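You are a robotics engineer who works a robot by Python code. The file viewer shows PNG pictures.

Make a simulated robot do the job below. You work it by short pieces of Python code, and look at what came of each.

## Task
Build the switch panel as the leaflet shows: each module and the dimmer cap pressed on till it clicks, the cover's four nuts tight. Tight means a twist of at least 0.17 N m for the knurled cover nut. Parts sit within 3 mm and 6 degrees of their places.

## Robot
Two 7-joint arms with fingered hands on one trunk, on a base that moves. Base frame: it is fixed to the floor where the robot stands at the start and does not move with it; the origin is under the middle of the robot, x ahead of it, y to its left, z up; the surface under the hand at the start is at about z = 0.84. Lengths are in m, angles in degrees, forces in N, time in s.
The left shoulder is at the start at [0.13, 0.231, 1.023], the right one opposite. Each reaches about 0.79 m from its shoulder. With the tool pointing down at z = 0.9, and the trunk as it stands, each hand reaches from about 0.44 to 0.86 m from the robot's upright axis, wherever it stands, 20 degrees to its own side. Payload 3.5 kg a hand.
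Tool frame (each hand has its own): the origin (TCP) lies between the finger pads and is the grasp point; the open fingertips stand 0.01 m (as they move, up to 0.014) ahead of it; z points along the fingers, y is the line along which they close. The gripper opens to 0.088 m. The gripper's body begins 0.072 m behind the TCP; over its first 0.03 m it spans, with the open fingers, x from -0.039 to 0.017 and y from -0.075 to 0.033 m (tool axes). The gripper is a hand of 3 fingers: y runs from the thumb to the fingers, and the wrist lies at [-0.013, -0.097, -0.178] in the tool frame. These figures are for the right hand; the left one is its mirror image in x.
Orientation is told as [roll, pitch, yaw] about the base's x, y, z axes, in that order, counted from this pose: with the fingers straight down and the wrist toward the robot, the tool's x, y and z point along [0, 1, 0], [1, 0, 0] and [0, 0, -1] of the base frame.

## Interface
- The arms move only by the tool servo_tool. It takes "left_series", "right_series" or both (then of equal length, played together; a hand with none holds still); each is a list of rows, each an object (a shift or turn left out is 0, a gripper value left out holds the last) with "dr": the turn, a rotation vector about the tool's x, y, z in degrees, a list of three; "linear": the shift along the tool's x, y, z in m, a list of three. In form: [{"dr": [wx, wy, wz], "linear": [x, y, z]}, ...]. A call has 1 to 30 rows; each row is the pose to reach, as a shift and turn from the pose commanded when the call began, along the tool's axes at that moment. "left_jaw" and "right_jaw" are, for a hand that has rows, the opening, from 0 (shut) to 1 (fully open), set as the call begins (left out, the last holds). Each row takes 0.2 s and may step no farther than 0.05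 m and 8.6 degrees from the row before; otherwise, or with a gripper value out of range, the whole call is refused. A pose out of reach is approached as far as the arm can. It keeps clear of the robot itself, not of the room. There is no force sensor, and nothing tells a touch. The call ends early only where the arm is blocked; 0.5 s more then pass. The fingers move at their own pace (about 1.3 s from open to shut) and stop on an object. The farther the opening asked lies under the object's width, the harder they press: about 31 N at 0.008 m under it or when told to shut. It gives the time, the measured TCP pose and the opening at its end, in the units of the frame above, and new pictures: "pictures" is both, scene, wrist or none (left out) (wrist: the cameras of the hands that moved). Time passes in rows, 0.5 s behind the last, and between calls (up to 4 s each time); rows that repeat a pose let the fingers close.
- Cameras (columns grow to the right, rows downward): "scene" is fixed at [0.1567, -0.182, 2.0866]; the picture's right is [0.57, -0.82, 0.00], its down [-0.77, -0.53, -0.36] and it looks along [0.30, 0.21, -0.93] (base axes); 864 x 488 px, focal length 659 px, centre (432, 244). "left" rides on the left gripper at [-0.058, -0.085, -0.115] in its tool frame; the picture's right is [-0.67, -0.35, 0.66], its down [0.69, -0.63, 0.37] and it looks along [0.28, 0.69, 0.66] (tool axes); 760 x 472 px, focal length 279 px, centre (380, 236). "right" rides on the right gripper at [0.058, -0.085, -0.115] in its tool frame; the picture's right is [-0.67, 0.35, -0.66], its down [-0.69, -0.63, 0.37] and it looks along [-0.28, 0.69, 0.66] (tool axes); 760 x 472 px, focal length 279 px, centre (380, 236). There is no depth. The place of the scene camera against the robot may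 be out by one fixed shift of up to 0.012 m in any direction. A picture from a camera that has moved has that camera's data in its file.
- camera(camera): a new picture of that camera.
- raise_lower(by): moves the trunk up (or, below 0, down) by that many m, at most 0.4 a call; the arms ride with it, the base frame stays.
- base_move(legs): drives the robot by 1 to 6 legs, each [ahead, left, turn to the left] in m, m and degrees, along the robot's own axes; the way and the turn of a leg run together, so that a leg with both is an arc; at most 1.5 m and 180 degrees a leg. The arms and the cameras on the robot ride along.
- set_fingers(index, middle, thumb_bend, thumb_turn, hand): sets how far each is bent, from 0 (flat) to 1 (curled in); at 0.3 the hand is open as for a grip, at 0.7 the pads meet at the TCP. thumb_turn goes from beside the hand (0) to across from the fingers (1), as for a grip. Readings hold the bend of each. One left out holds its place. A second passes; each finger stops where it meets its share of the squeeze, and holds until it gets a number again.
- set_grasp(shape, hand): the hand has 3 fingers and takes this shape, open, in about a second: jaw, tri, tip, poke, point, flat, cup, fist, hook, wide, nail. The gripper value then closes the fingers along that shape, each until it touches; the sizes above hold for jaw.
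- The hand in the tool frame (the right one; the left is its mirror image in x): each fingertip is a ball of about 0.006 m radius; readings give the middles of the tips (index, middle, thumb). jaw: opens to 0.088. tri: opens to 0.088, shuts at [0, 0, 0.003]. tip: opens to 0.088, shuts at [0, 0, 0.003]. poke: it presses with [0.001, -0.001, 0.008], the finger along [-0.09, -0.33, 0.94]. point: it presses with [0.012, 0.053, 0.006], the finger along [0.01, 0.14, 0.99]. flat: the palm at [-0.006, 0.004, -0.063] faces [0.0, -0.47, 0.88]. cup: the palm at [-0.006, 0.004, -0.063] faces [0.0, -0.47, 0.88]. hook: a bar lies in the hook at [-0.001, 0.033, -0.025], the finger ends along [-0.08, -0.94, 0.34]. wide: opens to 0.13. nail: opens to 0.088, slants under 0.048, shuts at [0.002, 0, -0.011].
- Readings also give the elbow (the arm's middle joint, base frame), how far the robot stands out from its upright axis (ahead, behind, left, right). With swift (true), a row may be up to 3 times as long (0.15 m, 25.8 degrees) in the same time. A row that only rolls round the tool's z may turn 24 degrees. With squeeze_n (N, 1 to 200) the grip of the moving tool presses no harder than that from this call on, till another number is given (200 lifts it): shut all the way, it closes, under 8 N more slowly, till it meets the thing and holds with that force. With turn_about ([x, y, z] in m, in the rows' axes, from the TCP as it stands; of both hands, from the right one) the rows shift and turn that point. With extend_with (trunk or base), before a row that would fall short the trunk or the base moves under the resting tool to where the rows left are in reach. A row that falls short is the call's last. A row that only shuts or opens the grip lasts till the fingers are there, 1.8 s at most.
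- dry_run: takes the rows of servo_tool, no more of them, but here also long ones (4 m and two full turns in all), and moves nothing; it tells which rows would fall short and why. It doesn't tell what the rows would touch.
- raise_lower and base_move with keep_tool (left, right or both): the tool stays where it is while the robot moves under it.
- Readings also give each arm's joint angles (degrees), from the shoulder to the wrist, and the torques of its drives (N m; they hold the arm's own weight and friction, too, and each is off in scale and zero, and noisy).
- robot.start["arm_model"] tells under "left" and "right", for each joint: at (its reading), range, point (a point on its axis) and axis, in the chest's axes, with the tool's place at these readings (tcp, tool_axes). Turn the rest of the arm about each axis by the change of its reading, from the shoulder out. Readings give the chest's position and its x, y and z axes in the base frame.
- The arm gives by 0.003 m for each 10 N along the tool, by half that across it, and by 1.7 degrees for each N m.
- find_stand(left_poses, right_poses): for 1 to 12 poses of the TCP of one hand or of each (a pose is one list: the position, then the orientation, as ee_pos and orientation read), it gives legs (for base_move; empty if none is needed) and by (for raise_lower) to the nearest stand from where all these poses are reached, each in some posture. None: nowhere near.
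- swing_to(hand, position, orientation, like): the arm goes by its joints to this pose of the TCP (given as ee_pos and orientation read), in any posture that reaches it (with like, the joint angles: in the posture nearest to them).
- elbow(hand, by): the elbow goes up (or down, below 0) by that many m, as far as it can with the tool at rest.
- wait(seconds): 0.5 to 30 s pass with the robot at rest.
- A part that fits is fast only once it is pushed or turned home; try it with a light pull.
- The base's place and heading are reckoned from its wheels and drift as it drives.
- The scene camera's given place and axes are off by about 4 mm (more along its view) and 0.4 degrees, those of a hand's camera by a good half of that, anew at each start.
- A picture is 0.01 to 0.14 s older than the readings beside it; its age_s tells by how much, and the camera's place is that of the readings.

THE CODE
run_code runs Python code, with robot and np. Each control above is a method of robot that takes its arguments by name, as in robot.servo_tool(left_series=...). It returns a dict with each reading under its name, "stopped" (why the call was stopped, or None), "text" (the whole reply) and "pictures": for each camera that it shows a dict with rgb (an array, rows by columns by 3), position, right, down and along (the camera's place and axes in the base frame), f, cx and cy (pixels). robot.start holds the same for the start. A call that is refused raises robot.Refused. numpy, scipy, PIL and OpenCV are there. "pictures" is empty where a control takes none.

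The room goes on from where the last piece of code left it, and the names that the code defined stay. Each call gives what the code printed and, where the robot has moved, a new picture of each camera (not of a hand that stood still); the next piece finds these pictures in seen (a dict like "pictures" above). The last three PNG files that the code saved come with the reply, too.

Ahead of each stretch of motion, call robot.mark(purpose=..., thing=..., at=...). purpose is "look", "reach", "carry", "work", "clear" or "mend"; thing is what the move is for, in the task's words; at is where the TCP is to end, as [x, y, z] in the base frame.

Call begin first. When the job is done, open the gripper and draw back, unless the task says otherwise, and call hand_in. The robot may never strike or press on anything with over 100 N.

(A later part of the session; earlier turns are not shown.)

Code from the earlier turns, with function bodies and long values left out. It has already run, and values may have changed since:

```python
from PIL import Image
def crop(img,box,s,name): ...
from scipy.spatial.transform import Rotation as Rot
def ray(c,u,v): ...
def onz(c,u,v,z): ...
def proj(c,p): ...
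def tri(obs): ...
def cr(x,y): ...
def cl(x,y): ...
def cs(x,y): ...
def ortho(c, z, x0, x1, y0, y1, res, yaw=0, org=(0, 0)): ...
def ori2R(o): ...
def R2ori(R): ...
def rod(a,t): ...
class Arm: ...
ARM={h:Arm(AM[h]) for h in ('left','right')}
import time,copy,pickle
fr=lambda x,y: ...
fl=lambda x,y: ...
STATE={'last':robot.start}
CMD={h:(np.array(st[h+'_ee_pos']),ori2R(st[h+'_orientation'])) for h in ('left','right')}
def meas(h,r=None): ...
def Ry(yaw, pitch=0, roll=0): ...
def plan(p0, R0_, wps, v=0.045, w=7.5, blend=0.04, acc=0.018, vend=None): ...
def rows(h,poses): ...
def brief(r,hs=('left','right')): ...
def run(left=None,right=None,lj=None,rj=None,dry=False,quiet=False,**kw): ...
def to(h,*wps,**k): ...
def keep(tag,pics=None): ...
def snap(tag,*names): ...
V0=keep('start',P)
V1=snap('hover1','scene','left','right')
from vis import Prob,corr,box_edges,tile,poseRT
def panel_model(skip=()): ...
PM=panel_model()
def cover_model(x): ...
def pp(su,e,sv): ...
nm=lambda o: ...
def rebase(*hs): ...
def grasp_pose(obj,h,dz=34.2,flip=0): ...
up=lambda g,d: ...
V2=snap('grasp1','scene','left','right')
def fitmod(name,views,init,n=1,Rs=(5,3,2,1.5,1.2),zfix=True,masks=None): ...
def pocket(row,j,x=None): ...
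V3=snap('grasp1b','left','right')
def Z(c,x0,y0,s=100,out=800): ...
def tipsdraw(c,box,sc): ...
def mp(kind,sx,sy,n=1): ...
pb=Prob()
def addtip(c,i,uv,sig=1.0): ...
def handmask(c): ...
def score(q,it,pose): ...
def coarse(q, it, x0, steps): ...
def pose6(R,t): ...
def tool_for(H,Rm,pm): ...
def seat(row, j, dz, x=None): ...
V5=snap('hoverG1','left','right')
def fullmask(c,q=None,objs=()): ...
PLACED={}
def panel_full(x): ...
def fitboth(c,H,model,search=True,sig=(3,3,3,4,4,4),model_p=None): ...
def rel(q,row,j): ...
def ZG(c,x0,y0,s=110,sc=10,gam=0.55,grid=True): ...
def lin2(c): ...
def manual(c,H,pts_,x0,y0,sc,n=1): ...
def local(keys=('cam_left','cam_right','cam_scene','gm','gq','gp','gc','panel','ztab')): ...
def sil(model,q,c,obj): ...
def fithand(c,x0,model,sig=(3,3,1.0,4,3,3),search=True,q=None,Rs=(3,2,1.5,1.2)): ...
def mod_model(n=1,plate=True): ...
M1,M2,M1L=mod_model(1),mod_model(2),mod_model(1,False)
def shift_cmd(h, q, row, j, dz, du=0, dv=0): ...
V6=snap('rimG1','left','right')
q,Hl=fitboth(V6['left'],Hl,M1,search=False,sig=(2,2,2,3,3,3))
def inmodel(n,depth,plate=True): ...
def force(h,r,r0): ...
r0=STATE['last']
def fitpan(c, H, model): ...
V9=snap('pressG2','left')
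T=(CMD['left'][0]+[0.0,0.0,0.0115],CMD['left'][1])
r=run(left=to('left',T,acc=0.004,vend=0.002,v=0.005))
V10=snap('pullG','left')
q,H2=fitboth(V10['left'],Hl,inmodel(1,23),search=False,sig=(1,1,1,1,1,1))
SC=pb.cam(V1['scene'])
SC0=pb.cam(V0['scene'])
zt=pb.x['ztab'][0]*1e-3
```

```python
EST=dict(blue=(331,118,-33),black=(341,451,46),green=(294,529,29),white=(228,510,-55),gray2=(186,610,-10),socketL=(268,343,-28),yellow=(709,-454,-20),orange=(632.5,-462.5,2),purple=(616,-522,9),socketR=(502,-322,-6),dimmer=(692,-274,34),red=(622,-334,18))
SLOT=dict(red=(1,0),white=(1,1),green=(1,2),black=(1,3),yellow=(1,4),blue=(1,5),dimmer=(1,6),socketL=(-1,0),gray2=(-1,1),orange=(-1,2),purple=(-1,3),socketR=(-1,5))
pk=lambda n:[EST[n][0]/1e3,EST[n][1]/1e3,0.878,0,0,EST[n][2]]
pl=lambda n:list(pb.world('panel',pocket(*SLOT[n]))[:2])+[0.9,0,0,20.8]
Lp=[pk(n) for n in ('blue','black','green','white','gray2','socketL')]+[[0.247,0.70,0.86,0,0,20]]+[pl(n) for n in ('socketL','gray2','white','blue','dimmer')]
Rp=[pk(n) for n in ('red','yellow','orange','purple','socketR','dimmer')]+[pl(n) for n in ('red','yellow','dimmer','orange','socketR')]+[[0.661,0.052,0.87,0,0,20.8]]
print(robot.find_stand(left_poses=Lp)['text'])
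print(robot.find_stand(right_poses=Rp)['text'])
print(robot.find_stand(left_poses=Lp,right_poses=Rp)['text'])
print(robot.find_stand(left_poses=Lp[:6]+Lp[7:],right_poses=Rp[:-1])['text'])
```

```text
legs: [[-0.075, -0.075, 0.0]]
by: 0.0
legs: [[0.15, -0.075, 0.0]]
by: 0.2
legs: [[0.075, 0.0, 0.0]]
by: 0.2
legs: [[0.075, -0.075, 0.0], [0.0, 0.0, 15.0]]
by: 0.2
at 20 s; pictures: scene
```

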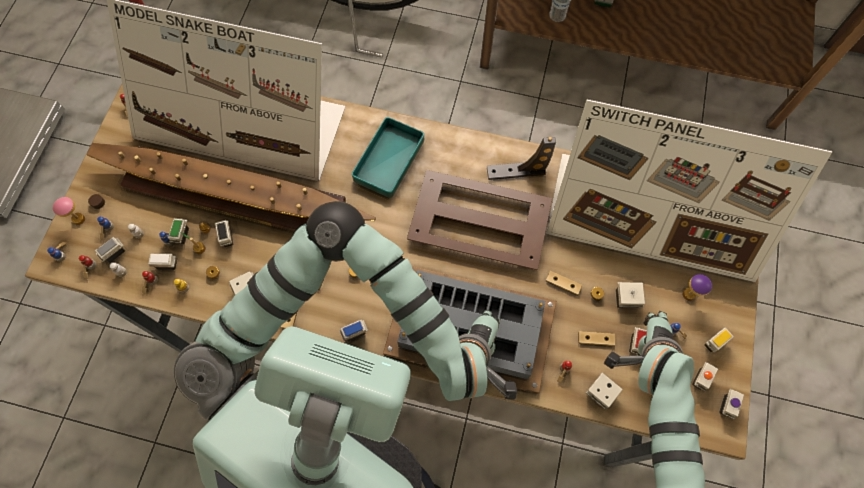

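```python
Cp0=np.array([0.072,0,1.009]);CR0=Rot.from_euler('y',19.1,degrees=True).as_matrix()
seeds={'left':[np.array([132,90,-52,119,154,-133,112.]),np.array([137,24,-87,106,118,-112,160.]),np.array([100,90,-70,100,110,-70,150.])],
       'right':[np.array([149,70,-70,111,-120,126,-149.]),np.array([101,90,-80,101,-110,59,-166.]),np.array([137,24,-87,106,-118,112,-160.])]}
def reach(h,pose,stand):
    bx,by,th=stand;Rb=Rot.from_euler('z',th,degrees=True).as_matrix()
    C=Rb@CR0;c=np.array([bx,by,0])+Rb@Cp0
    p=C.T@(np.array(pose[:3])-c);R=C.T@ori2R(pose[3:]);best=None
    for s in seeds[h]:
        q_,e=ARM[h].ik(p,R,s,40)
        if e<1e-3: return q_
    return None
Lall=Lp[:7]+Lp[7:];names_L=['blue','black','green','white','gray2','socketL','cap','psockL','pgray2','pwhite','pblue','pdim']
names_R=['red','yellow','orange','purple','sockR','dimmer','pred','pyel','pdim','porange','psockR','cover']
a=np.radians(20.8);U=np.array([np.cos(a),np.sin(a)]);Vv=np.array([-np.sin(a),np.cos(a)])
t=time.time()
for th in (10,20):
  for u in (0,-0.06,-0.12):
    for v in (0,-0.07,-0.14):
        b=U*u+Vv*v;s=(b[0],b[1],th)
        ql=[reach('left',p,s) for p in Lp];qr=[reach('right',p,s) for p in Rp]
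        j4=[q_[3] for q_ in ql+qr if q_ is not None]
        print(th,u,v,'fail',[n for n,q_ in zip(names_L+names_R,ql+qr) if q_ is None],'j4',round(min(j4)),round(max(j4)))
s=(0,0,0);print([(n,None if q_ is None else np.round(q_[[3,6]])) for n,q_ in zip(names_R,[reach('right',p,s) for p in Rp])]);print(time.time()-t)
```

```text
10 0 0 fail ['blue', 'black', 'socketL', 'red', 'orange', 'purple', 'dimmer', 'porange', 'psockR'] j4 70 138
10 0 -0.07 fail ['blue', 'green', 'white', 'purple', 'sockR', 'dimmer', 'porange', 'psockR'] j4 77 142
10 0 -0.14 fail ['blue', 'white', 'psockL', 'purple', 'sockR', 'psockR'] j4 46 138
10 -0.06 0 fail ['blue', 'red', 'orange', 'purple', 'dimmer'] j4 58 142
10 -0.06 -0.07 fail ['blue', 'purple', 'dimmer'] j4 64 138
10 -0.06 -0.14 fail ['blue', 'white', 'cap', 'purple', 'dimmer'] j4 54 142
10 -0.12 0 fail ['red', 'yellow', 'orange', 'purple', 'dimmer'] j4 35 133
10 -0.12 -0.07 fail ['purple', 'dimmer'] j4 22 138
10 -0.12 -0.14 fail ['white', 'gray2', 'cap', 'purple', 'dimmer', 'cover'] j4 72 139
20 0 0 fail ['blue', 'socketL', 'red', 'orange', 'purple', 'sockR', 'dimmer', 'porange', 'psockR'] j4 52 142
20 0 -0.07 fail ['blue', 'orange', 'purple', 'sockR', 'dimmer', 'porange', 'psockR'] j4 79 142
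20 0 -0.14 fail ['blue', 'white', 'cap', 'purple', 'sockR', 'porange', 'psockR'] j4 71 142
20 -0.06 0 fail ['red', 'orange', 'purple', 'dimmer', 'porange'] j4 33 142
20 -0.06 -0.07 fail ['purple', 'dimmer', 'porange', 'psockR'] j4 67 142
20 -0.06 -0.14 fail ['blue', 'white', 'purple', 'sockR', 'dimmer', 'psockR'] j4 34 137
20 -0.12 0 fail ['pdim', 'red', 'yellow', 'orange', 'purple', 'dimmer'] j4 29 134
20 -0.12 -0.07 fail ['orange', 'purple', 'dimmer'] j4 49 134
20 -0.12 -0.14 fail ['cap', 'purple', 'dimmer'] j4 46 137
[('red', None), ('yellow', array([  66., -160.])), ('orange', None), ('purple', None), ('sockR', array([ 132., -134.])), ('dimmer', None), ('pred', array([ 121., -123.])), ('pyel', array([ 125., -133.])), ('pdim', array([ 125., -140.])), ('porange', array([ 140., -122.])), ('psockR', array([ 141., -134.])), ('cover', array([  74., -150.]))]
15.708804607391357
at 20 s; pictures: none, as the robot has not moved
```

```python
q=fitmod('red2',[V6['right']],[623,-333,18],Rs=(6,4,3,2,1.2));q.around(V6['right'],'red2',120).save('a.png')
pose=lambda l:(np.array(l[:3]),ori2R(l[3:]))
for n in ('red','yellow','orange','purple','socketR','dimmer'):
    g=pose(pk(n));p_=pose(pl(n))
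    rr=robot.dry_run(right_series=rows('right',[up(CMD['right'],0.06),up(g,0.06),g]));print(n,rr['text'].split('\n')[0][:420])
```

```text
red2 [ 622.55 -333.31  843.38   19.82] +- [0.05 0.05 0.05 0.23]
   right rimG1 red2 n 96 med 0.12
red right hand would fall short: row 2, 3 (row 2: joint 7 at its end (1 is at the shoulder); short by 0.002 m and 7.0 degrees; another posture of the arm reaches the last pose; with extend_with the robot looks for a place from which the rows are in reach)
yellow every row is in reach
orange right hand would fall short: row 2, 3 (row 2: joint 7 at its end (1 is at the shoulder); short by 0.112 m and 7.0 degrees; another posture of the arm reaches the last pose; with extend_with the robot looks for a place from which the rows are in reach)
purple right hand would fall short: row 2, 3 (row 2: joint 7 at its end (1 is at the shoulder); short by 0.181 m and 1.0 degrees; another posture of the arm reaches the last pose; with extend_with the robot looks for a place from which the rows are in reach)
socketR every row is in reach
dimmer right hand would fall short: row 2, 3 (row 2: joint 7 at its end (1 is at the shoulder); short by 0.081 m and 22.0 degrees; another posture of the arm reaches the last pose; with extend_with the robot looks for a place from which the rows are in reach)
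at 20 s; pictures: scene, a.png
```

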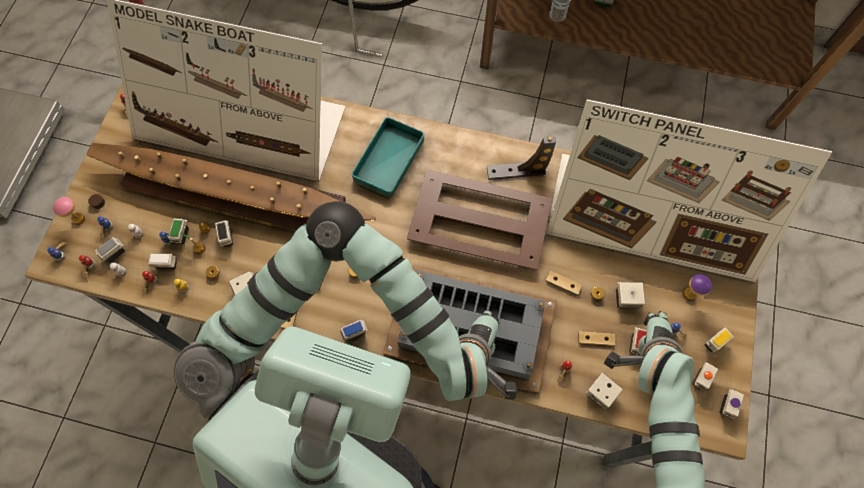

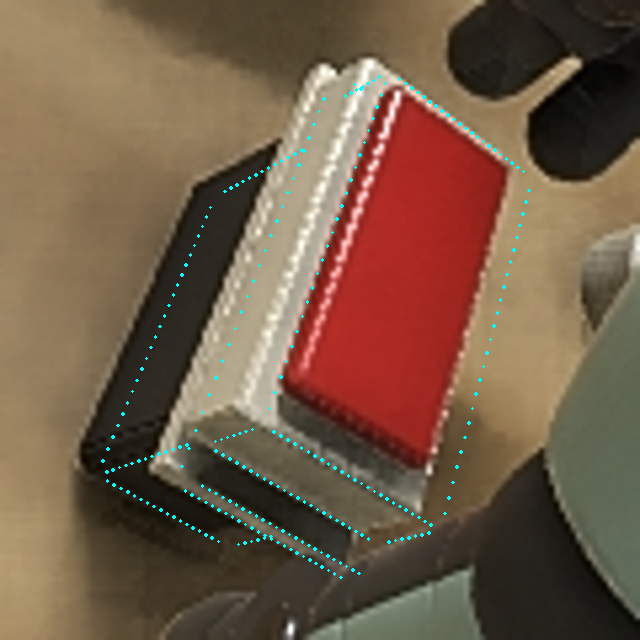

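```python
def fitmod(name,views,init,model=None,rng=4,yr=6,Rs=(3,2,1.5,1.2),zs=0.3,mask=True):
    q=local();z=pb.x['ztab'][0];model=model or M1
    q.var(name,[init[0],init[1],z,init[2]],[10,10,zs,10])
    for c in views: q.add(c,name,model,mask=handmask(c) if (mask and c['name']!='scene') else None)
    if rng:
        s=np.arange(-rng,rng+.1,1.0 if rng<6 else 1.5)
        coarse(q,q.items[0],q.x[name],[([1,0,0,0],s),([0,1,0,0],s),([0,0,0,1],np.arange(-yr,yr+.1,3))])
    q.fit([name],Rs);q.report([name]);pb.x[name]=q.x[name].copy()
    return q
q=fitmod('red2',[V6['right']],[623,-332,18]);q.around(V6['right'],'red2',120).save('a.png')
def flip(s): 
    s=s.copy();s[4]+=180 if s[4]<0 else -180;s[5]*=-1;s[6]+=180 if s[6]<0 else -180;return s
for h in ARM:
    a=ARM[h].fk(seeds[h][1]);b=ARM[h].fk(flip(seeds[h][1]));print(h,a[0]-b[0],np.degrees(Rot.from_matrix(a[1]@b[1].T).magnitude()))
seeds0={h:list(v) for h,v in seeds.items()}
seeds={h:[flip(s) for s in v] for h,v in seeds0.items()}
s=(0,0,0);print([(n,None if q_ is None else np.round(q_).tolist()) for n,q_ in zip(names_R,[reach('right',p,s) for p in Rp])])
for th in (10,20):
  for u in (0,-0.06,-0.12):
    for v in (0,-0.07,-0.14):
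        b=U*u+Vv*v;s=(b[0],b[1],th)
        ql=[reach('left',p,s) for p in Lp];qr=[reach('right',p,s) for p in Rp]
        j4=[q_[3] for q_ in ql+qr if q_ is not None]
        print(th,u,v,'fail',[n for n,q_ in zip(names_L+names_R,ql+qr) if q_ is None],'j4',round(min(j4)),round(max(j4)))
```

```text
red2 [ 621.85 -330.6   842.75   19.66] +- [0.11 0.06 0.18 0.14]
   right rimG1 red2 n 177 med 0.17
left [ 0.1931 -0.0556  0.0567] 97.99254001255721
right [-0.0339  0.0851 -0.0572] 57.03491686854738
[('red', [86.0, 88.0, -62.0, 98.0, 106.0, -64.0, 33.0]), ('yellow', [90.0, 75.0, -61.0, 66.0, 92.0, -75.0, 57.0]), ('orange', [91.0, 94.0, -73.0, 84.0, 111.0, -58.0, 28.0]), ('purple', [95.0, 97.0, -83.0, 74.0, 130.0, -56.0, -0.0]), ('sockR', [111.0, 106.0, -90.0, 132.0, 88.0, -72.0, 86.0]), ('dimmer', [89.0, 68.0, -55.0, 75.0, 113.0, -73.0, 12.0]), ('pred', [114.0, 43.0, -72.0, 121.0, 97.0, -101.0, 115.0]), ('pyel', [104.0, 59.0, -65.0, 125.0, 96.0, -97.0, 100.0]), ('pdim', [97.0, 67.0, -59.0, 124.0, 96.0, -93.0, 89.0]), ('porange', [115.0, 63.0, -73.0, 140.0, 98.0, -96.0, 116.0]), ('psockR', [104.0, 80.0, -66.0, 140.0, 97.0, -87.0, 96.0]), ('cover', [98.0, 25.0, -52.0, 73.0, 78.0, -95.0, 71.0])]
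10 0 0 fail ['blue', 'black', 'gray2', 'socketL', 'cap', 'porange', 'psockR'] j4 70 137
10 0 -0.07 fail ['blue', 'green', 'socketL', 'sockR', 'porange', 'psockR'] j4 78 139
10 0 -0.14 fail ['blue', 'green', 'socketL', 'psockL', 'sockR', 'psockR'] j4 50 138
10 -0.06 0 fail ['blue', 'socketL', 'cap'] j4 58 138
10 -0.06 -0.07 fail ['blue'] j4 63 138
10 -0.06 -0.14 fail ['blue', 'green'] j4 30 142
10 -0.12 0 fail ['cap'] j4 24 133
10 -0.12 -0.07 fail ['gray2', 'cap'] j4 21 138
10 -0.12 -0.14 fail ['green', 'cap', 'cover'] j4 45 137
20 0 0 fail ['blue', 'socketL', 'cap', 'sockR', 'porange', 'psockR'] j4 53 142
20 0 -0.07 fail ['blue', 'cap', 'sockR', 'porange', 'psockR'] j4 79 142
20 0 -0.14 fail ['blue', 'green', 'cap', 'sockR', 'porange', 'psockR'] j4 71 142
20 -0.06 0 fail ['gray2', 'socketL', 'cap', 'porange'] j4 33 142
20 -0.06 -0.07 fail ['cap', 'porange', 'psockR'] j4 68 141
20 -0.06 -0.14 fail ['blue', 'green', 'cap', 'sockR', 'psockR'] j4 58 137
20 -0.12 0 fail ['gray2', 'cap', 'pdim'] j4 29 134
20 -0.12 -0.07 fail ['cap'] j4 51 134
20 -0.12 -0.14 fail ['green', 'cap'] j4 33 137
at 20 s; pictures: a.png
```

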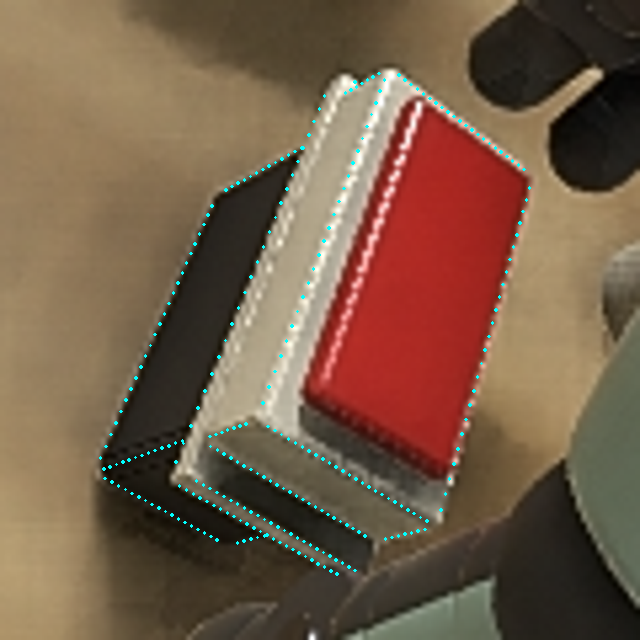

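```python
b=U*-0.115+Vv*-0.07;STAND=(b[0],b[1],20.0);print(STAND)
Rb=Rot.from_euler('z',20,degrees=True).as_matrix();Cn=Rb@CR0;cn=np.r_[b,0]+Rb@Cp0
def ikw(h,p,R,seed,C=None,c=None):
    C=Cn if C is None else C;c=cn if c is None else c
    return ARM[h].ik(C.T@(np.array(p)-c),C.T@R,seed,80)
qr0=np.array(STATE['last']['right_joint angles'])
for start in ([0.60,-0.335,1.03],[0.56,-0.36,1.03]):
    qs,e=ikw('right',start,Ry(0),qr0,CR0,Cp0);print('start',np.round(qs),e)
    qe,e=ikw('right',[0.615,-0.333,0.98],Ry(19.7),np.array([86,88,-62,98,106,-64,33.]));print('end',np.round(qe),e)
    for t_ in np.linspace(0,1,9):
        p,R,pts_,_=ARM['right'].fk(qs+(qe-qs)*t_);pw=cn+Cn@p;cam=cn+Cn@(p+R@[0.058,-0.085,-0.115])
        print(round(t_,2),pw,'u %.3f v %.3f'%(pw[:2]@U,pw[:2]@Vv),'cam',cam,'elbow',cn+Cn@pts_[3])
# leaflet corners
print(tri([(SC0,831,152),(pb.cam(V1['right']),633,103)])[0],onz(SC0,757,281,zt),onz(SC0,548,233,zt))
pt=tri([(SC0,587,99),(pb.cam(V0['right']),410,55)])[0];print(pt,pt[:2]@U,onz(SC0,548,233,zt)[:2]@U)
```

```text
(np.float64(-0.08264746541697207), np.float64(-0.10627509802465678), 20.0)
start [ 125.   91.  -83.   97. -114.   87. -170.] 6.217818843097726e-05
end [ 92. 104. -59.  94. 117. -78.  40.] 4.020746781686779e-05
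0.0 [ 0.5957 -0.2158  1.03  ] u 0.480 v -0.413 cam [ 0.496  -0.1904  1.145 ] elbow [ 0.3275 -0.4696  1.1301]
0.12 [ 0.5716 -0.1398  1.0595] u 0.485 v -0.334 cam [ 0.5056 -0.1807  1.1928] elbow [ 0.3249 -0.4767  1.1223]
0.25 [ 0.5693 -0.1019  1.1344] u 0.496 v -0.297 cam [ 0.5385 -0.2103  1.2398] elbow [ 0.3213 -0.4837  1.1154]
0.38 [ 0.6044 -0.1214  1.2127] u 0.522 v -0.328 cam [ 0.5851 -0.2704  1.2477] elbow [ 0.317  -0.4906  1.1093]
0.5 [ 0.6643 -0.1881  1.245 ] u 0.554 v -0.412 cam [ 0.6172 -0.3291  1.2038] elbow [ 0.312  -0.4972  1.1042]
0.62 [ 0.7154 -0.2677  1.2098] u 0.574 v -0.504 cam [ 0.6136 -0.3565  1.1351] elbow [ 0.3064 -0.5036  1.1001]
0.75 [ 0.7263 -0.3249  1.1261] u 0.564 v -0.562 cam [ 0.5794 -0.3484  1.085 ] elbow [ 0.3003 -0.5096  1.0971]
0.88 [ 0.688  -0.3439  1.0371] u 0.521 v -0.566 cam [ 0.5397 -0.3246  1.0752] elbow [ 0.2938 -0.5152  1.0951]
1.0 [ 0.615 -0.333  0.98 ] u 0.457 v -0.530 cam [ 0.5154 -0.307   1.095 ] elbow [ 0.2871 -0.5203  1.0941]
start [ 149.  100. -109.  104. -108.   82. -170.] 0.00014527346807500575
end [ 92. 104. -59.  94. 117. -78.  40.] 4.020746781686779e-05
0.0 [ 0.5667 -0.253   1.0299] u 0.440 v -0.438 cam [ 0.4669 -0.2275  1.1449] elbow [ 0.2865 -0.5002  1.1427]
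0.12 [ 0.5497 -0.1694  1.0632] u 0.454 v -0.354 cam [ 0.4816 -0.2102  1.1955] elbow [ 0.2896 -0.5016  1.1355]
0.25 [ 0.5545 -0.1267  1.1393] u 0.473 v -0.315 cam [ 0.5185 -0.2345  1.2436] elbow [ 0.2917 -0.5034  1.1284]
0.38 [ 0.5942 -0.1428  1.2158] u 0.505 v -0.344 cam [ 0.5675 -0.2905  1.2512] elbow [ 0.2929 -0.5056  1.1215]
0.5 [ 0.6556 -0.2058  1.2454] u 0.540 v -0.425 cam [ 0.6014 -0.345   1.2067] elbow [ 0.2932 -0.5082  1.1149]
0.62 [ 0.7064 -0.2811  1.2086] u 0.561 v -0.514 cam [ 0.6004 -0.368   1.1377] elbow [ 0.2927 -0.511   1.1088]
0.75 [ 0.7181 -0.3335  1.1251] u 0.553 v -0.567 cam [ 0.5702 -0.3554  1.0869] elbow [ 0.2915 -0.514   1.1033]
0.88 [ 0.683  -0.3479  1.0369] u 0.515 v -0.568 cam [ 0.5352 -0.3275  1.0762] elbow [ 0.2896 -0.5171  1.0983]
1.0 [ 0.615 -0.333  0.98 ] u 0.457 v -0.530 cam [ 0.5154 -0.307   1.095 ] elbow [ 0.2871 -0.5203  1.0941]
[ 1.0036 -0.4106  1.1083] [ 0.8726 -0.4684  0.8434] [ 0.7228 -0.0749  0.8434]
[ 0.8581 -0.0199  1.1078] 0.7950586658170629 0.6491070306954136
at 20 s; pictures: none, as the robot has not moved
```

```python
def pre(p,yaw):
    v=Rb.T@(np.array(p)-np.r_[b,0]);return v+[0.0046,0,0],Ry(yaw-20)
pL=pre([0.331,0.118,0.975],-33);print(pL)
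p0=CMD['left'][0]-[0,0,0.002]
tl=[(p0,CMD['left'][1])]*2
tl+=plan(*tl[-1],[(p0+[0,0,0.06],None),pL],v=0.045,acc=0.012,w=8)
tr=[CMD['right']]*2+to('right',(CMD['right'][0]+[0,0,0.06],Ry(8)),([0.585,-0.335,1.02],Ry(-2)),v=0.035,acc=0.012)
run(left=tl,right=tr,dry=True)
```

```text
(array([0.47  , 0.0693, 0.975 ]), array([[ 0.7986,  0.6018,  0.    ],
       [ 0.6018, -0.7986,  0.    ],
       [ 0.    ,  0.    , -1.    ]]))
16 rows; every row is in reach
left fingertips at the last pose, as now bent (base frame): [[0.479, 0.048, 0.97], [0.491, 0.058, 0.97], [0.454, 0.09, 0.971]]
right fingertips at the last pose, as now bent (base frame): [[0.623, -0.333, 1.017], [0.621, -0.347, 1.017], [0.545, -0.335, 1.017]]
at 20 s; pictures: scene
```

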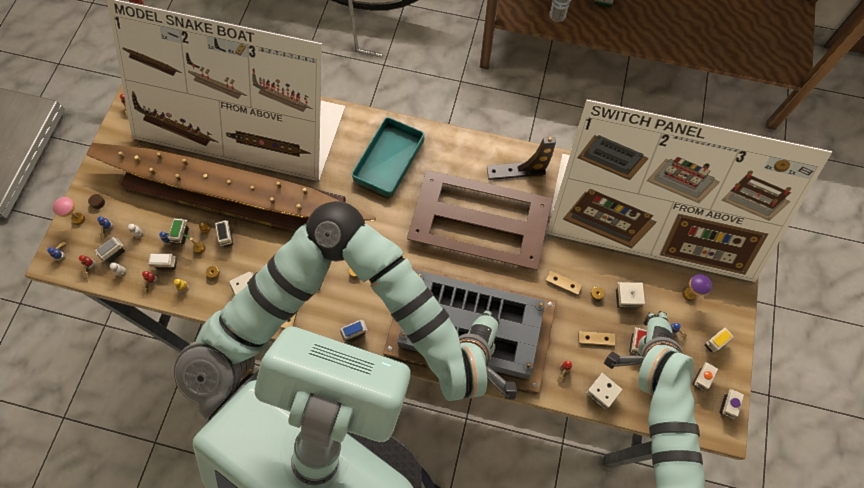

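```python
robot.mark(purpose='clear',thing='grey blank module',at=pL[0].tolist())
r=run(left=[(p0,CMD['left'][1])]*2,lj=0.72)
assert r['left_width']>0.055
tl=to('left',(p0+[0,0,0.06],None),pL,v=0.045,acc=0.012,w=8)
tr=to('right',(CMD['right'][0]+[0,0,0.06],Ry(8)),([0.585,-0.335,1.02],Ry(-2)),v=0.035,acc=0.012)
r=run(left=tl,right=tr)
V11=snap('preMove','left','right','scene')
```

```text
left t 20.6 pos [ 0.4464 -0.1001  0.9061] ori [-5.9, -1.1, 19.6] w 0.0409 err mm [-0.9  0.4 -1.2] q [137.2, 23.6, -87.2, 106.6, 118.3, -112.5, 169.9]
left joints allow a turn about the tool's z of: [190.0, -30.0]
Traceback (most recent call last):
  File "code42", line 4, in <module>
    assert r['left_width']>0.055
           ^^^^^^^^^^^^^^^^^^^^^
AssertionError
at 21 s; pictures: scene, left
```

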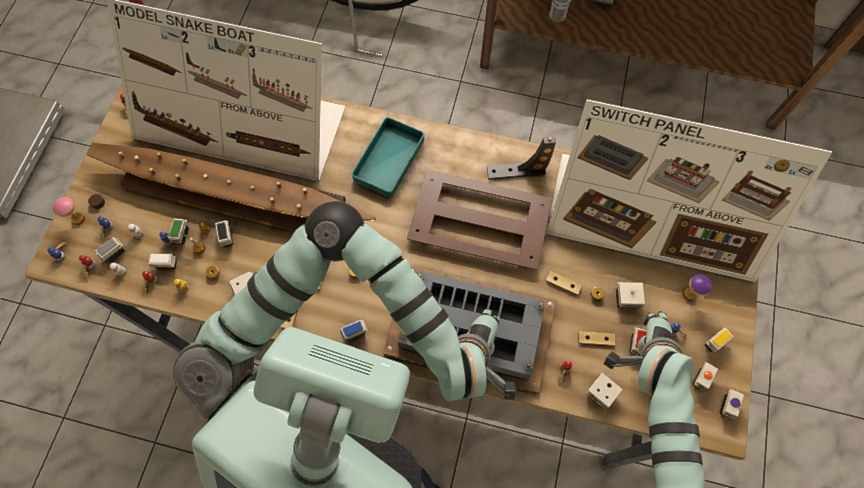

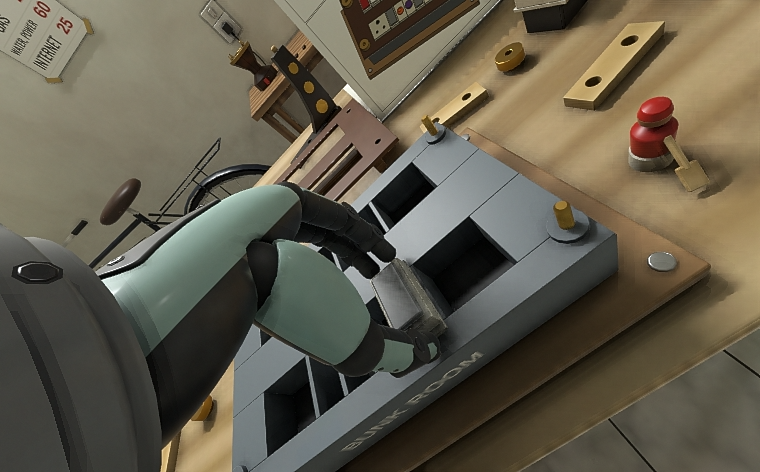

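```python
tl=to('left',(p0+[0,0,0.06],None),pL,v=0.045,acc=0.009,w=8)
tr=to('right',(CMD['right'][0]+[0,0,0.06],Ry(8)),([0.585,-0.335,1.02],Ry(-2)),v=0.035,acc=0.012)
r=run(left=tl,right=tr)
V11=snap('preMove','left','right','scene')
```

```text
left t 24.5 pos [0.471  0.0703 0.9734] ori [0.0, 0.0, -53.1] w 0.0639 err mm [ 1.   1.  -1.6] q [96.1, 63.3, -40.6, 123.6, 118.4, -95.9, 59.8]
right t 24.5 pos [ 0.584  -0.3351  1.0201] ori [0.4, 0.0, -1.8] w 0.0637 err mm [-1.  -0.1  0.1] q [118.9, 94.6, -75.4, 102.7, -117.1, 89.5, -166.8]
left joints allow a turn about the tool's z of: [70.0, -120.0]
right joints allow a turn about the tool's z of: [140.0, 0.0]
at 24 s; pictures: scene, right, left
```

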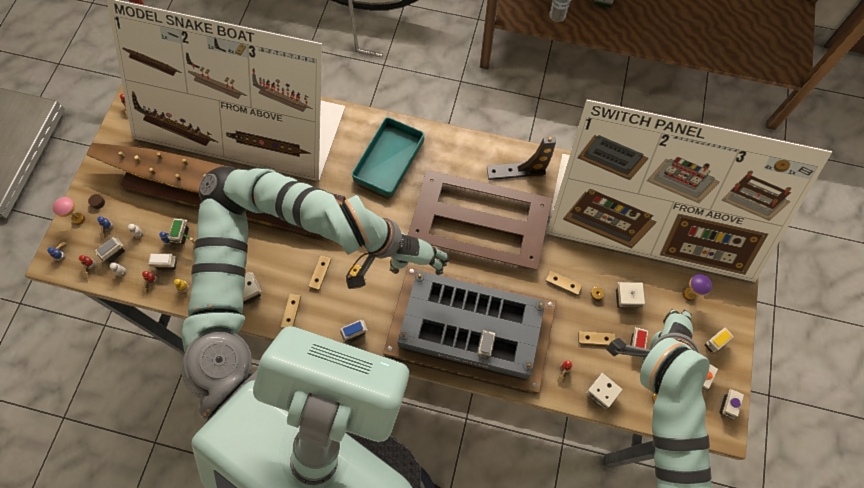

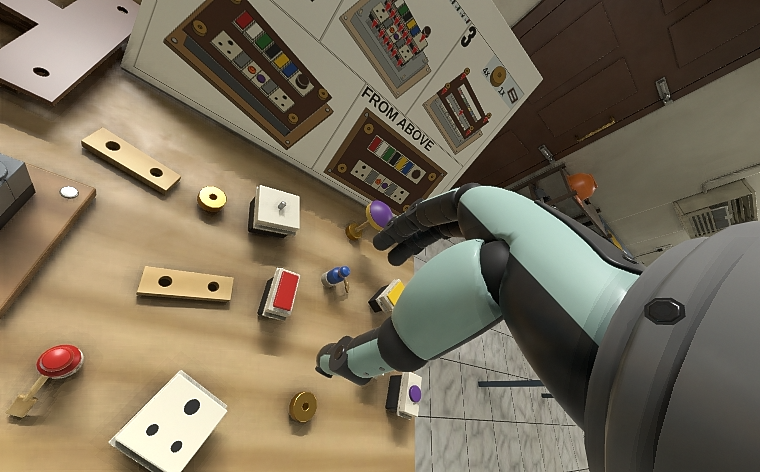

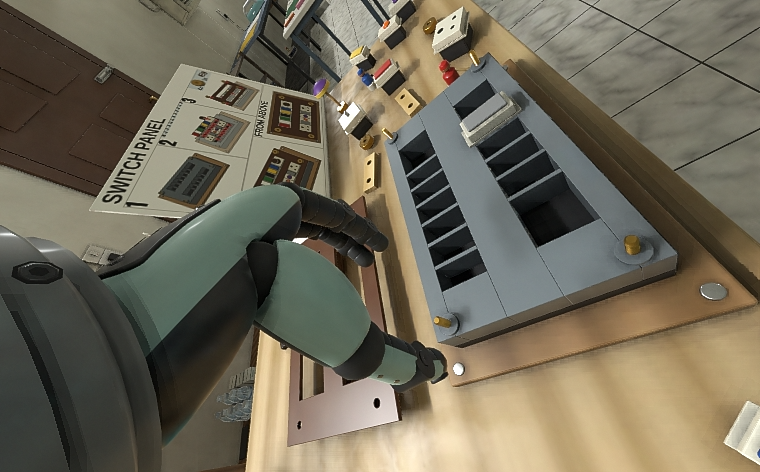

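```python
robot.mark(purpose='reach',thing='blue switch module',at=[0.331,0.118,0.975])
r=robot.base_move(legs=[[-0.1047,-0.0904,20]]);STATE['last']=r;print(r['text']);rebase()
```

```text
t: 26.4
left_ee_pos: [0.3292, 0.1213, 0.9746]
left_orientation: [0.0, -0.2, -32.7]
left_width: 0.0639
left_shape: jaw
left_bend: [0.41, 0.42, 0.41, 0.99]
left_fingertips: [[-0.0052, 0.0369, 0.0028], [0.009, 0.0371, 0.0033], [0.0004, -0.0387, 0.0019]]
left_joint angles: [96.2, 63.3, -40.6, 123.6, 118.4, -96.0, 59.9]
left_joint torques: [13.98, 4.1, 7.16, -1.35, -0.21, 0.15, 0.0]
left_elbow: [0.1169, 0.4123, 1.038]
right_ee_pos: [0.5778, -0.2192, 1.0218]
right_orientation: [0.3, -0.1, 18.5]
right_width: 0.0637
right_shape: jaw
right_bend: [0.41, 0.41, 0.41, 0.99]
right_fingertips: [[0.0048, 0.038, 0.0024], [-0.0096, 0.0373, 0.0032], [0.0003, -0.0385, 0.0034]]
right_joint angles: [118.9, 94.6, -75.4, 102.8, -117.1, 89.5, -166.8]
right_joint torques: [9.74, 0.28, 3.34, -2.23, -0.07, -0.35, 0.05]
right_elbow: [0.3168, -0.4791, 1.1205]
trunk travel left (down, up): [-0.1, 0.354]
robot x, y, heading: [-0.0881, -0.1057, 20.5]
stands out: [0.644, 0.261, 0.486, 0.563]
chest position: [-0.0196, -0.0834, 1.0091]
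chest axes: [[0.886, 0.3292, -0.3266], [-0.348, 0.9375, 0.0008], [0.3065, 0.1129, 0.9452]]
at 26 s; pictures: scene, right, left
```

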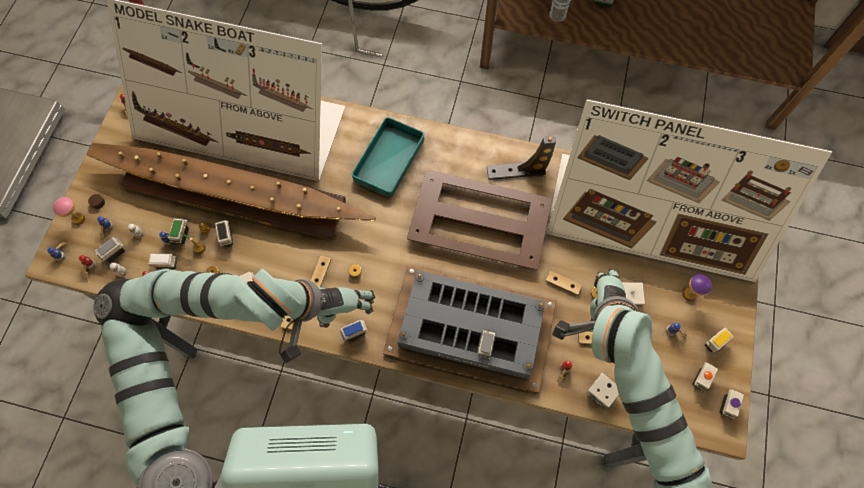

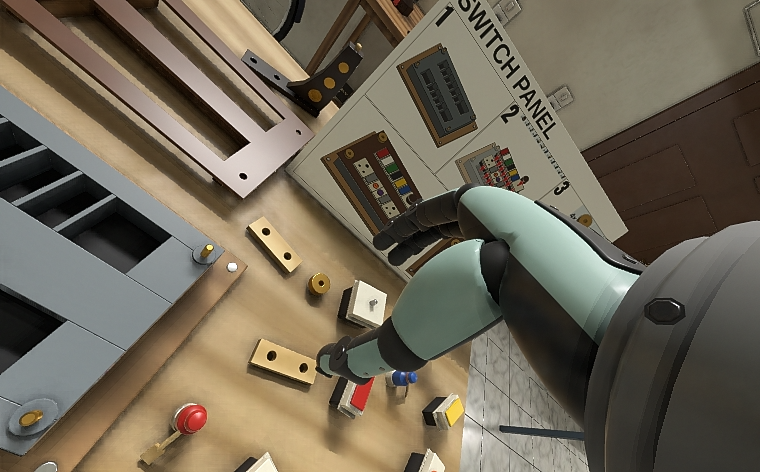

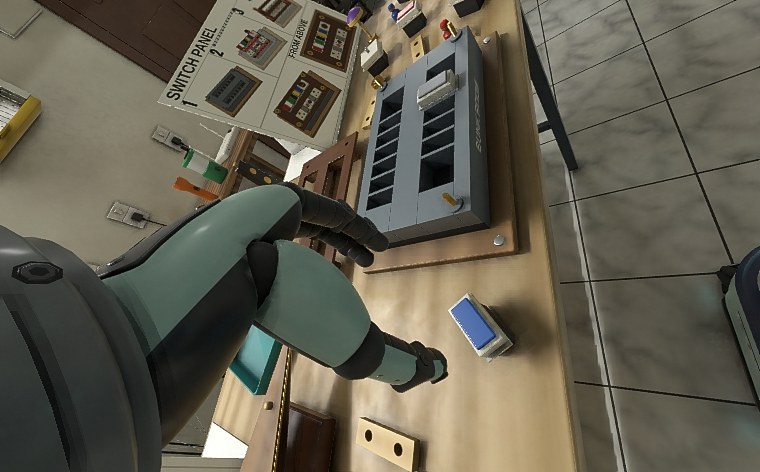

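```python
V12=snap('postMove','left','right','scene')
def quickpan(c,x0=None,rng=6):
    q=local();x0=pb.x['panel'] if x0 is None else x0
    q.var('pan',np.r_[x0[:4],0,0],[5,5,1.5,1,0.2,0.2]);q.add(c,'pan',panel_full,mask=fullmask(c))
    s=np.arange(-rng,rng+.1,1.5);coarse(q,q.items[0],q.x['pan'],[([1,0,0,0,0,0],s),([0,1,0,0,0,0],s)])
    q.fit(['pan'],(4,3,2,1.2));q.report(['pan']);return q
qs=[quickpan(c) for c in (V11['left'],V12['left'],V12['right'])]
qs[0].draw(V11['left'],(370,40,700,360),3).save('a.png');qs[1].draw(V12['left'],(340,10,540,270),4).save('b.png');qs[2].draw(V12['right'],(0,70,260,472),3).save('c.png')
```

```text
pan [466.21 -53.45 894.16  20.84  -0.01  -0.16] +- [0.03 0.05 0.07 0.02 0.04 0.05]
   left preMove pan n 621 med 0.09
pan [464.82 -51.09 895.65  21.17  -0.05  -0.08] +- [0.21 0.17 0.19 0.05 0.05 0.06]
   left postMove pan n 408 med 0.15
pan [467.5  -53.56 895.51  21.08   0.04  -0.1 ] +- [0.03 0.06 0.18 0.03 0.1  0.14]
   right postMove pan n 321 med 0.12
at 26 s; pictures: a.png, b.png, c.png
```

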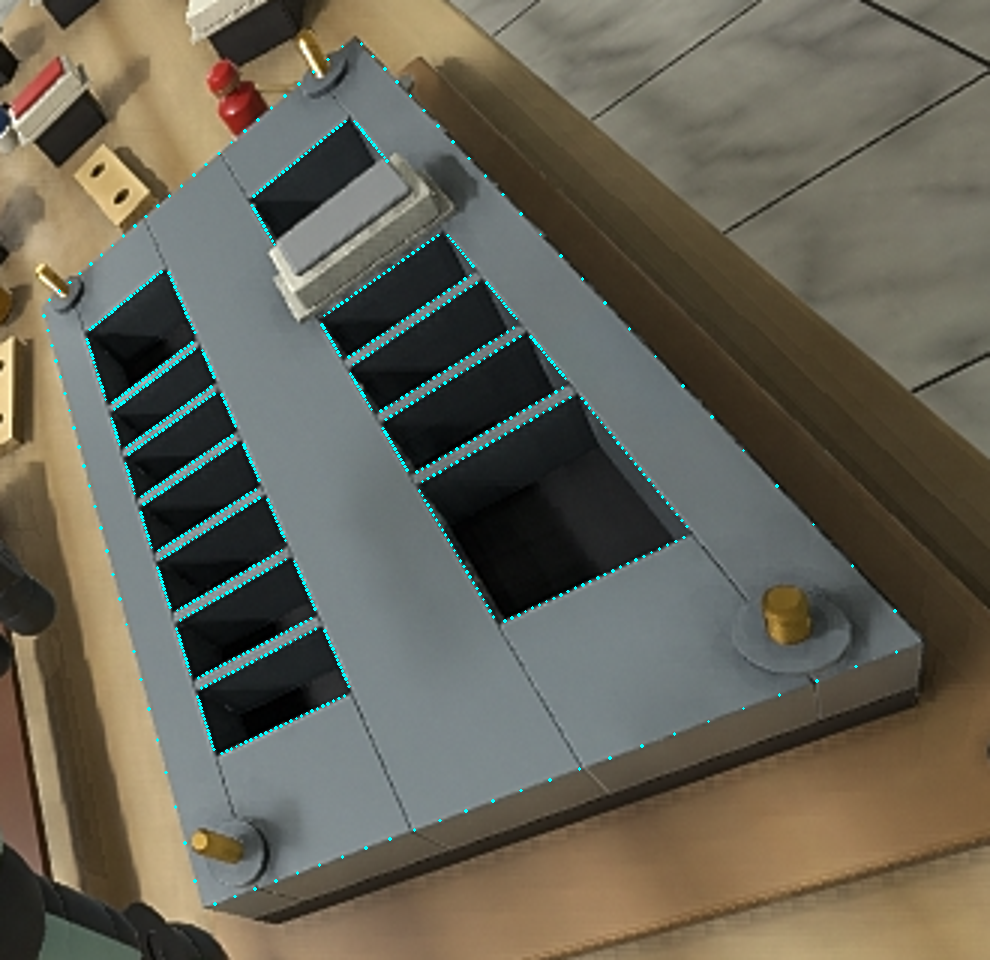

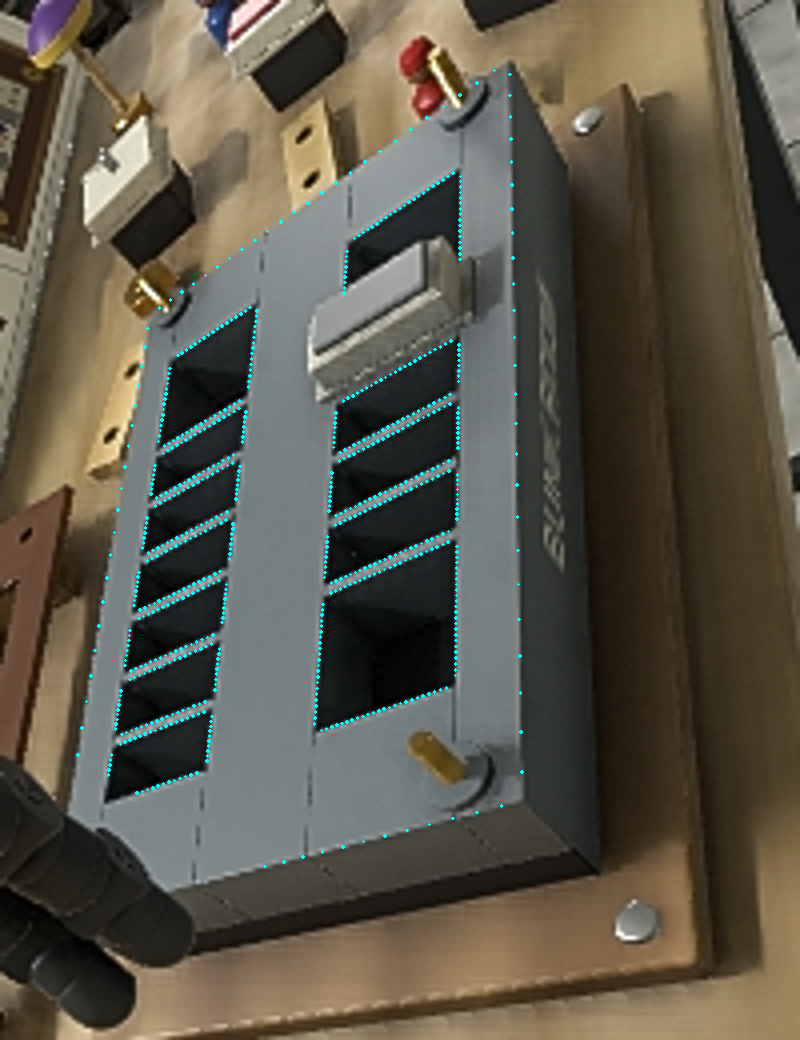

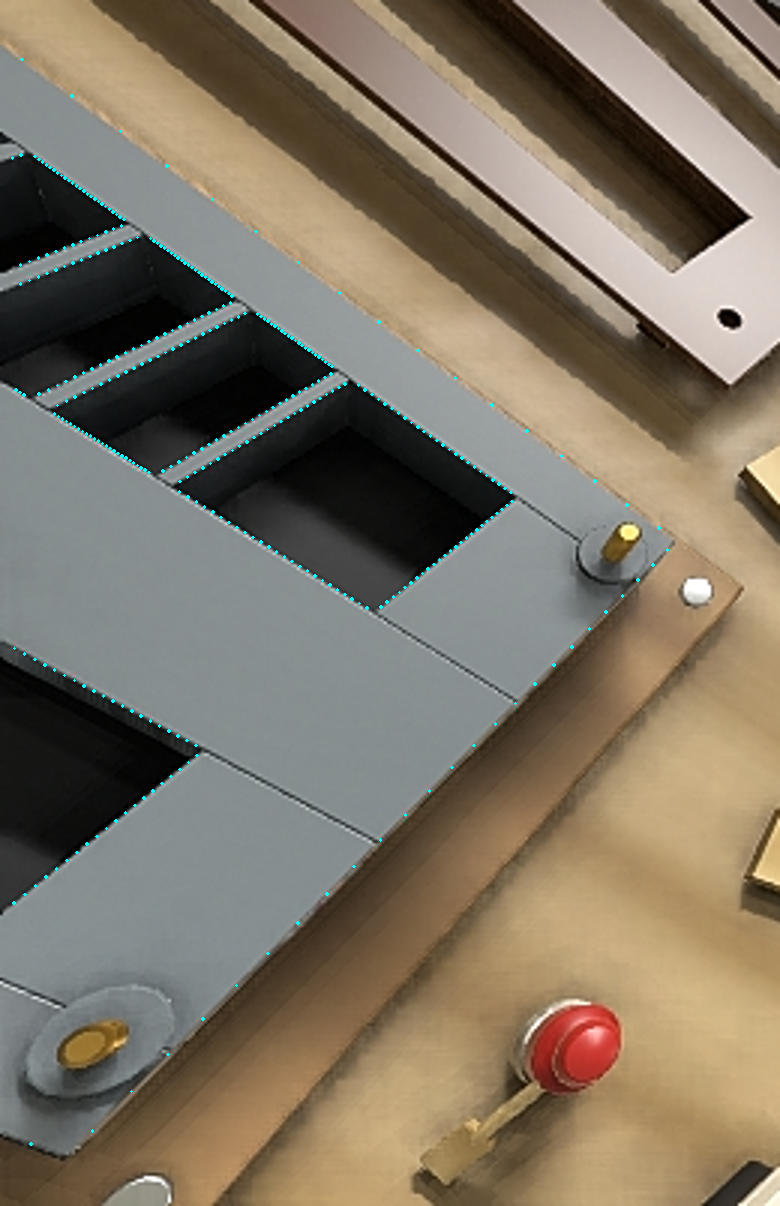

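```python
cal=pb
gm_keep=cal.x['gm'].copy()
cal.var('panel2',[466.5,-52.5,895.2,21.1])
for it in cal.items:
    if it['obj'] in ('gray1','gray1b','red'): it['model']=M1
    if it['obj']=='dimmer': it['model']=M2
    if it['obj']=='orange': it['model']=M1L
P1=dict(PLACED)
def panel_with(placed):
    def m(x):
        E,B,pol=panel_model(tuple(placed))(x);B=[]
        for (row,j),n in placed.items():
            c0=pocket(row,j,x)+[0,0,-x['gm'][2]];e,b_,pl_=mod_model(n)(x)
            B+=[tuple((lo+c0[i],hi+c0[i]) for i,(lo,hi) in enumerate(bb)) for bb in b_[1:]]
        return E,B,pol
    return m
new=[(V11['left'],'panel',P1,None),(V12['left'],'panel2',P1,None),(V12['right'],'panel2',P1,None)]
for c,o,pl_,_ in new: cal.add(c,o,panel_with(pl_),mask=fullmask(c),w=0.6)
for c in (V5['left'],V6['left']):
    q=local();q.var('held',pose6(c['tcp'][1]@Hl[0],c['tcp'][0]+c['tcp'][1]@Hl[1]));cal.add(c,'panel',PM,mask=fullmask(c,q,[('held',M1)]),w=0.6)
cal.add(V11['right'],'dimmer',M2)
free=['cam_left','cam_right','cam_scene','gp','gc','panel','panel2','cover','gray1','gray1b','red','dimmer','orange','ztab','tipoff']
for c in (V0['left'],V0['right'],V1['left'],V1['right'],V2['left'],V2['right'],V3['left'],V3['right'],V11['left'],V11['right'],V12['left'],V12['right'],V5['left'],V6['left']):
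    k='v_'+c['name']+c['tag'];cal.var(k,cal.x.get(k,np.zeros(6)),[.6,.6,.6,.08,.08,.08],np.zeros(6));free.append(k)
# fingertips do not share the per-view pose noise
cal.pts=[((dict(c,tag='none') if o is None else c),o,f,uv,s) for c,o,f,uv,s in cal.pts]
cal.extra.append(lambda x:(x['panel2'][2]-x['panel'][2])/0.2)
t=time.time();cal.fit(free,(3,1.5));cal.report(free);print(time.time()-t)
```

```text
cam_left [-1.38 -1.71  5.25  0.11 -0.02  0.3 ] +- [0.6  0.5  0.77 0.06 0.06 0.06]
cam_right [-1.13 -2.46 -0.69 -0.23  0.26  0.12] +- [0.6  0.5  0.89 0.07 0.06 0.07]
cam_scene [-9.91 -2.62  9.75  0.59  0.35 -0.19] +- [4.18 3.57 1.95 0.16 0.19 0.11]
gp [ 22.96   3.31  38.79  73.85  71.69 124.59] +- [0.03 0.04 0.06 0.1  0.1  0.16]
gc [ 79.57 132.32  92.54  14.9   59.33   3.  ] +- [0.14 0.19 0.17 0.13 0.13 1.  ]
panel [467.42 -54.74 893.65  20.73] +- [0.51 0.36 0.94 0.07]
panel2 [466.75 -52.09 893.73  21.08] +- [0.7  0.56 0.95 0.1 ]
cover [661.73  52.95 866.56  20.76] +- [0.54 0.38 0.93 0.09]
gray1 [756.31 211.88 842.64  46.53] +- [0.58 0.45 0.9  0.19]
gray1b [805.06 178.2  842.63  47.32] +- [0.61 0.62 0.9  0.13]
red [ 624.23 -332.8   842.58   10.47] +- [0.71 0.43 0.9  0.13]
dimmer [ 692.22 -273.06  842.68   34.  ] +- [0.67 0.45 0.9  0.13]
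orange [ 632.74 -461.97  842.63    2.19] +- [0.85 0.48 0.9  0.18]
ztab [842.63] +- [0.9]
tipoff [ 0.01  0.18 -0.36] +- [0.33 0.53 0.7 ]
v_leftstart [-0.39  0.78 -0.11 -0.02 -0.02 -0.02] +- [0.44 0.42 0.42 0.05 0.06 0.05]
v_rightstart [ 0.13  0.03  0.15 -0.03  0.03  0.03] +- [0.43 0.42 0.44 0.06 0.06 0.06]
v_lefthover1 [ 0.52  0.01  0.81 -0.01 -0.02 -0.02] +- [0.43 0.49 0.46 0.07 0.07 0.07]
v_righthover1 [ 0.43 -0.08 -0.89  0.06 -0.   -0.03] +- [0.35 0.34 0.32 0.06 0.06 0.05]
v_leftgrasp1 [ 0.4  -0.45 -0.12  0.01  0.02 -0.02] +- [0.41 0.44 0.41 0.07 0.07 0.07]
v_rightgrasp1 [ 0.39 -0.78 -1.17  0.01  0.04  0.06] +- [0.32 0.33 0.32 0.06 0.06 0.05]
v_leftgrasp1b [-0.55  0.28 -0.03  0.01 -0.06  0.05] +- [0.42 0.43 0.42 0.07 0.07 0.07]
v_rightgrasp1b [ 0.    0.07  1.1  -0.   -0.02 -0.01] +- [0.31 0.32 0.31 0.05 0.06 0.05]
v_leftpreMove [-0.44 -0.51 -0.31  0.04  0.   -0.06] +- [0.39 0.44 0.36 0.06 0.06 0.05]
v_rightpreMove [-0.26  0.61  0.61 -0.06 -0.01 -0.03] +- [0.43 0.42 0.48 0.07 0.07 0.07]
v_leftpostMove [ 0.02 -0.27  0.41 -0.01  0.01  0.01] +- [0.48 0.5  0.49 0.06 0.06 0.06]
v_rightpostMove [-0.68  0.04  0.1  -0.01 -0.01 -0.  ] +- [0.45 0.51 0.48 0.07 0.07 0.07]
v_lefthoverG1 [ 0.48 -0.07  0.21  0.01  0.05  0.  ] +- [0.37 0.35 0.3  0.06 0.07 0.05]
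v_leftrimG1 [-0.21 -0.25 -0.38 -0.01  0.01  0.08] +- [0.37 0.35 0.3  0.06 0.06 0.05]
   left start panel n 412 med 0.11
   left start cover n 229 med 0.1
   right start panel n 588 med 0.07
   right start cover n 216 med 0.12
   scene hover1 panel n 344 med 0.3
   scene hover1 cover n 190 med 0.21
   left hover1 cover n 31 med 0.4
   left start gray1 n 44 med 0.2
   right start gray1 n 60 med 0.2
   left hover1 gray1 n 129 med 0.1
   left grasp1 gray1b n 141 med 0.26
   left grasp1b gray1b n 159 med 0.16
   right hover1 red n 121 med 0.2
   right hover1 dimmer n 150 med 0.1
   right grasp1 red n 177 med 0.18
   right grasp1 dimmer n 195 med 0.1
   right grasp1b red n 174 med 0.17
   right grasp1b dimmer n 192 med 0.1
   right hover1 orange n 115 med 0.1
   right grasp1b orange n 160 med 0.19
   right start dimmer n 58 med 0.21
   left preMove panel n 622 med 0.08
   left postMove panel2 n 412 med 0.16
   right postMove panel2 n 322 med 0.13
   left hoverG1 panel n 263 med 0.09
   left rimG1 panel n 298 med 0.1
   right preMove dimmer n 129 med 0.15
44.91066026687622
at 26 s; pictures: none, as the robot has not moved
```

```python
Ro,to_=poseRT(cal.x['panel']);Rn,tn=poseRT(cal.x['panel2']);RT=Rn@Ro.T;tT=tn-RT@to_;dyaw=cal.x['panel2'][3]-cal.x['panel'][3]
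xf=lambda p:RT@np.asarray(p)+tT
pb=Prob();pb.x={k:cal.x[k].copy() for k in ('cam_left','cam_right','cam_scene','gm','gq','gp','gc','ztab')}
pb.x['panel']=cal.x['panel2'].copy();zt=pb.x['ztab'][0]*1e-3
x=cal.x['cover'];pb.x['cover']=np.r_[xf(x[:3]*1e-3)*1e3,x[3]+dyaw]
def scenecam(c):
    c=cal.cam(dict(c,tag='none'));o=dict(c);o['position']=xf(c['position'])
    for k in ('right','down','along'): o[k]=RT@c[k]
    return o
pb.x['cam_scene']=np.zeros(6)
EST['red']=(621.85,-330.6,19.7)
EST={k:tuple(xf([v[0]*1e-3+0.0005,v[1]*1e-3+0.001,zt])[:2]*1e3)+(v[2]+dyaw,) for k,v in EST.items()}
q=fitmod('blue',[V12['left']],EST['blue'],rng=6);a=q.around(V12['left'],'blue',90)
q=fitmod('red',[V12['right']],EST['red'],rng=3);b_=q.around(V12['right'],'red',90)
tile([a,b_]).save('a.png')
def grasp_pose(obj,h,dz=34.5):
    x=pb.x[obj];R=Ry(x[3]);p=np.array([x[0],x[1],pb.x['ztab'][0]+dz])*1e-3
    return p+R[:,0]*(0.0015 if h=='right' else -0.0015)+R[:,1]*0.001,R
gr=grasp_pose('red','right');print(gr[0])
robot.mark(purpose='reach',thing='red switch module',at=(gr[0]+[0,0,0.085]).tolist())
r=robot.swing_to(hand='right',position=(gr[0]+[0,0,0.085]).tolist(),orientation=R2ori(gr[1]).tolist(),like=[88,90,-60,92,112,-72,40]);STATE['last']=r;print(r['text']);rebase()
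```

```text
blue [328.88 123.17 843.08 -30.72] +- [0.11 0.06 0.26 0.25]
   left postMove blue n 106 med 0.22
red [ 625.55 -325.47  842.61   20.43] +- [0.19 0.3  0.3  0.93]
   right postMove red n 33 med 0.13
[ 0.626  -0.3237  0.8771]
t: 30.5
left_ee_pos: [0.3294, 0.1228, 0.9738]
left_orientation: [-0.1, -0.1, -32.7]
left_width: 0.0639
left_shape: jaw
left_bend: [0.41, 0.42, 0.41, 0.99]
left_fingertips: [[-0.0052, 0.0369, 0.0028], [0.009, 0.0371, 0.0033], [0.0004, -0.0387, 0.0019]]
left_joint angles: [96.2, 63.3, -40.6, 123.5, 118.4, -96.0, 59.9]
left_joint torques: [15.27, 4.72, 7.6, -1.04, -0.16, 0.1, -0.01]
left_elbow: [0.1169, 0.4123, 1.038]
right_ee_pos: [0.626, -0.3227, 0.9619]
right_orientation: [0.0, 0.1, 20.2]
right_width: 0.0637
right_shape: jaw
right_bend: [0.41, 0.41, 0.41, 0.99]
right_fingertips: [[0.0048, 0.038, 0.0024], [-0.0096, 0.0373, 0.0032], [0.0003, -0.0385, 0.0034]]
right_joint angles: [88.4, 101.7, -56.6, 92.8, 115.0, -75.5, 39.4]
right_joint torques: [9.96, 4.42, 3.72, -1.61, 0.01, 0.12, 0.03]
right_elbow: [0.2911, -0.5166, 1.0887]
trunk travel left (down, up): [-0.1, 0.354]
robot x, y, heading: [-0.088, -0.1056, 20.5]
stands out: [0.653, 0.261, 0.486, 0.58]
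chest position: [-0.0188, -0.0831, 1.0099]
chest axes: [[0.8857, 0.3289, -0.3275], [-0.3478, 0.9376, 0.0009], [0.3073, 0.1132, 0.9448]]
at 30 s; pictures: scene, right, a.png
```

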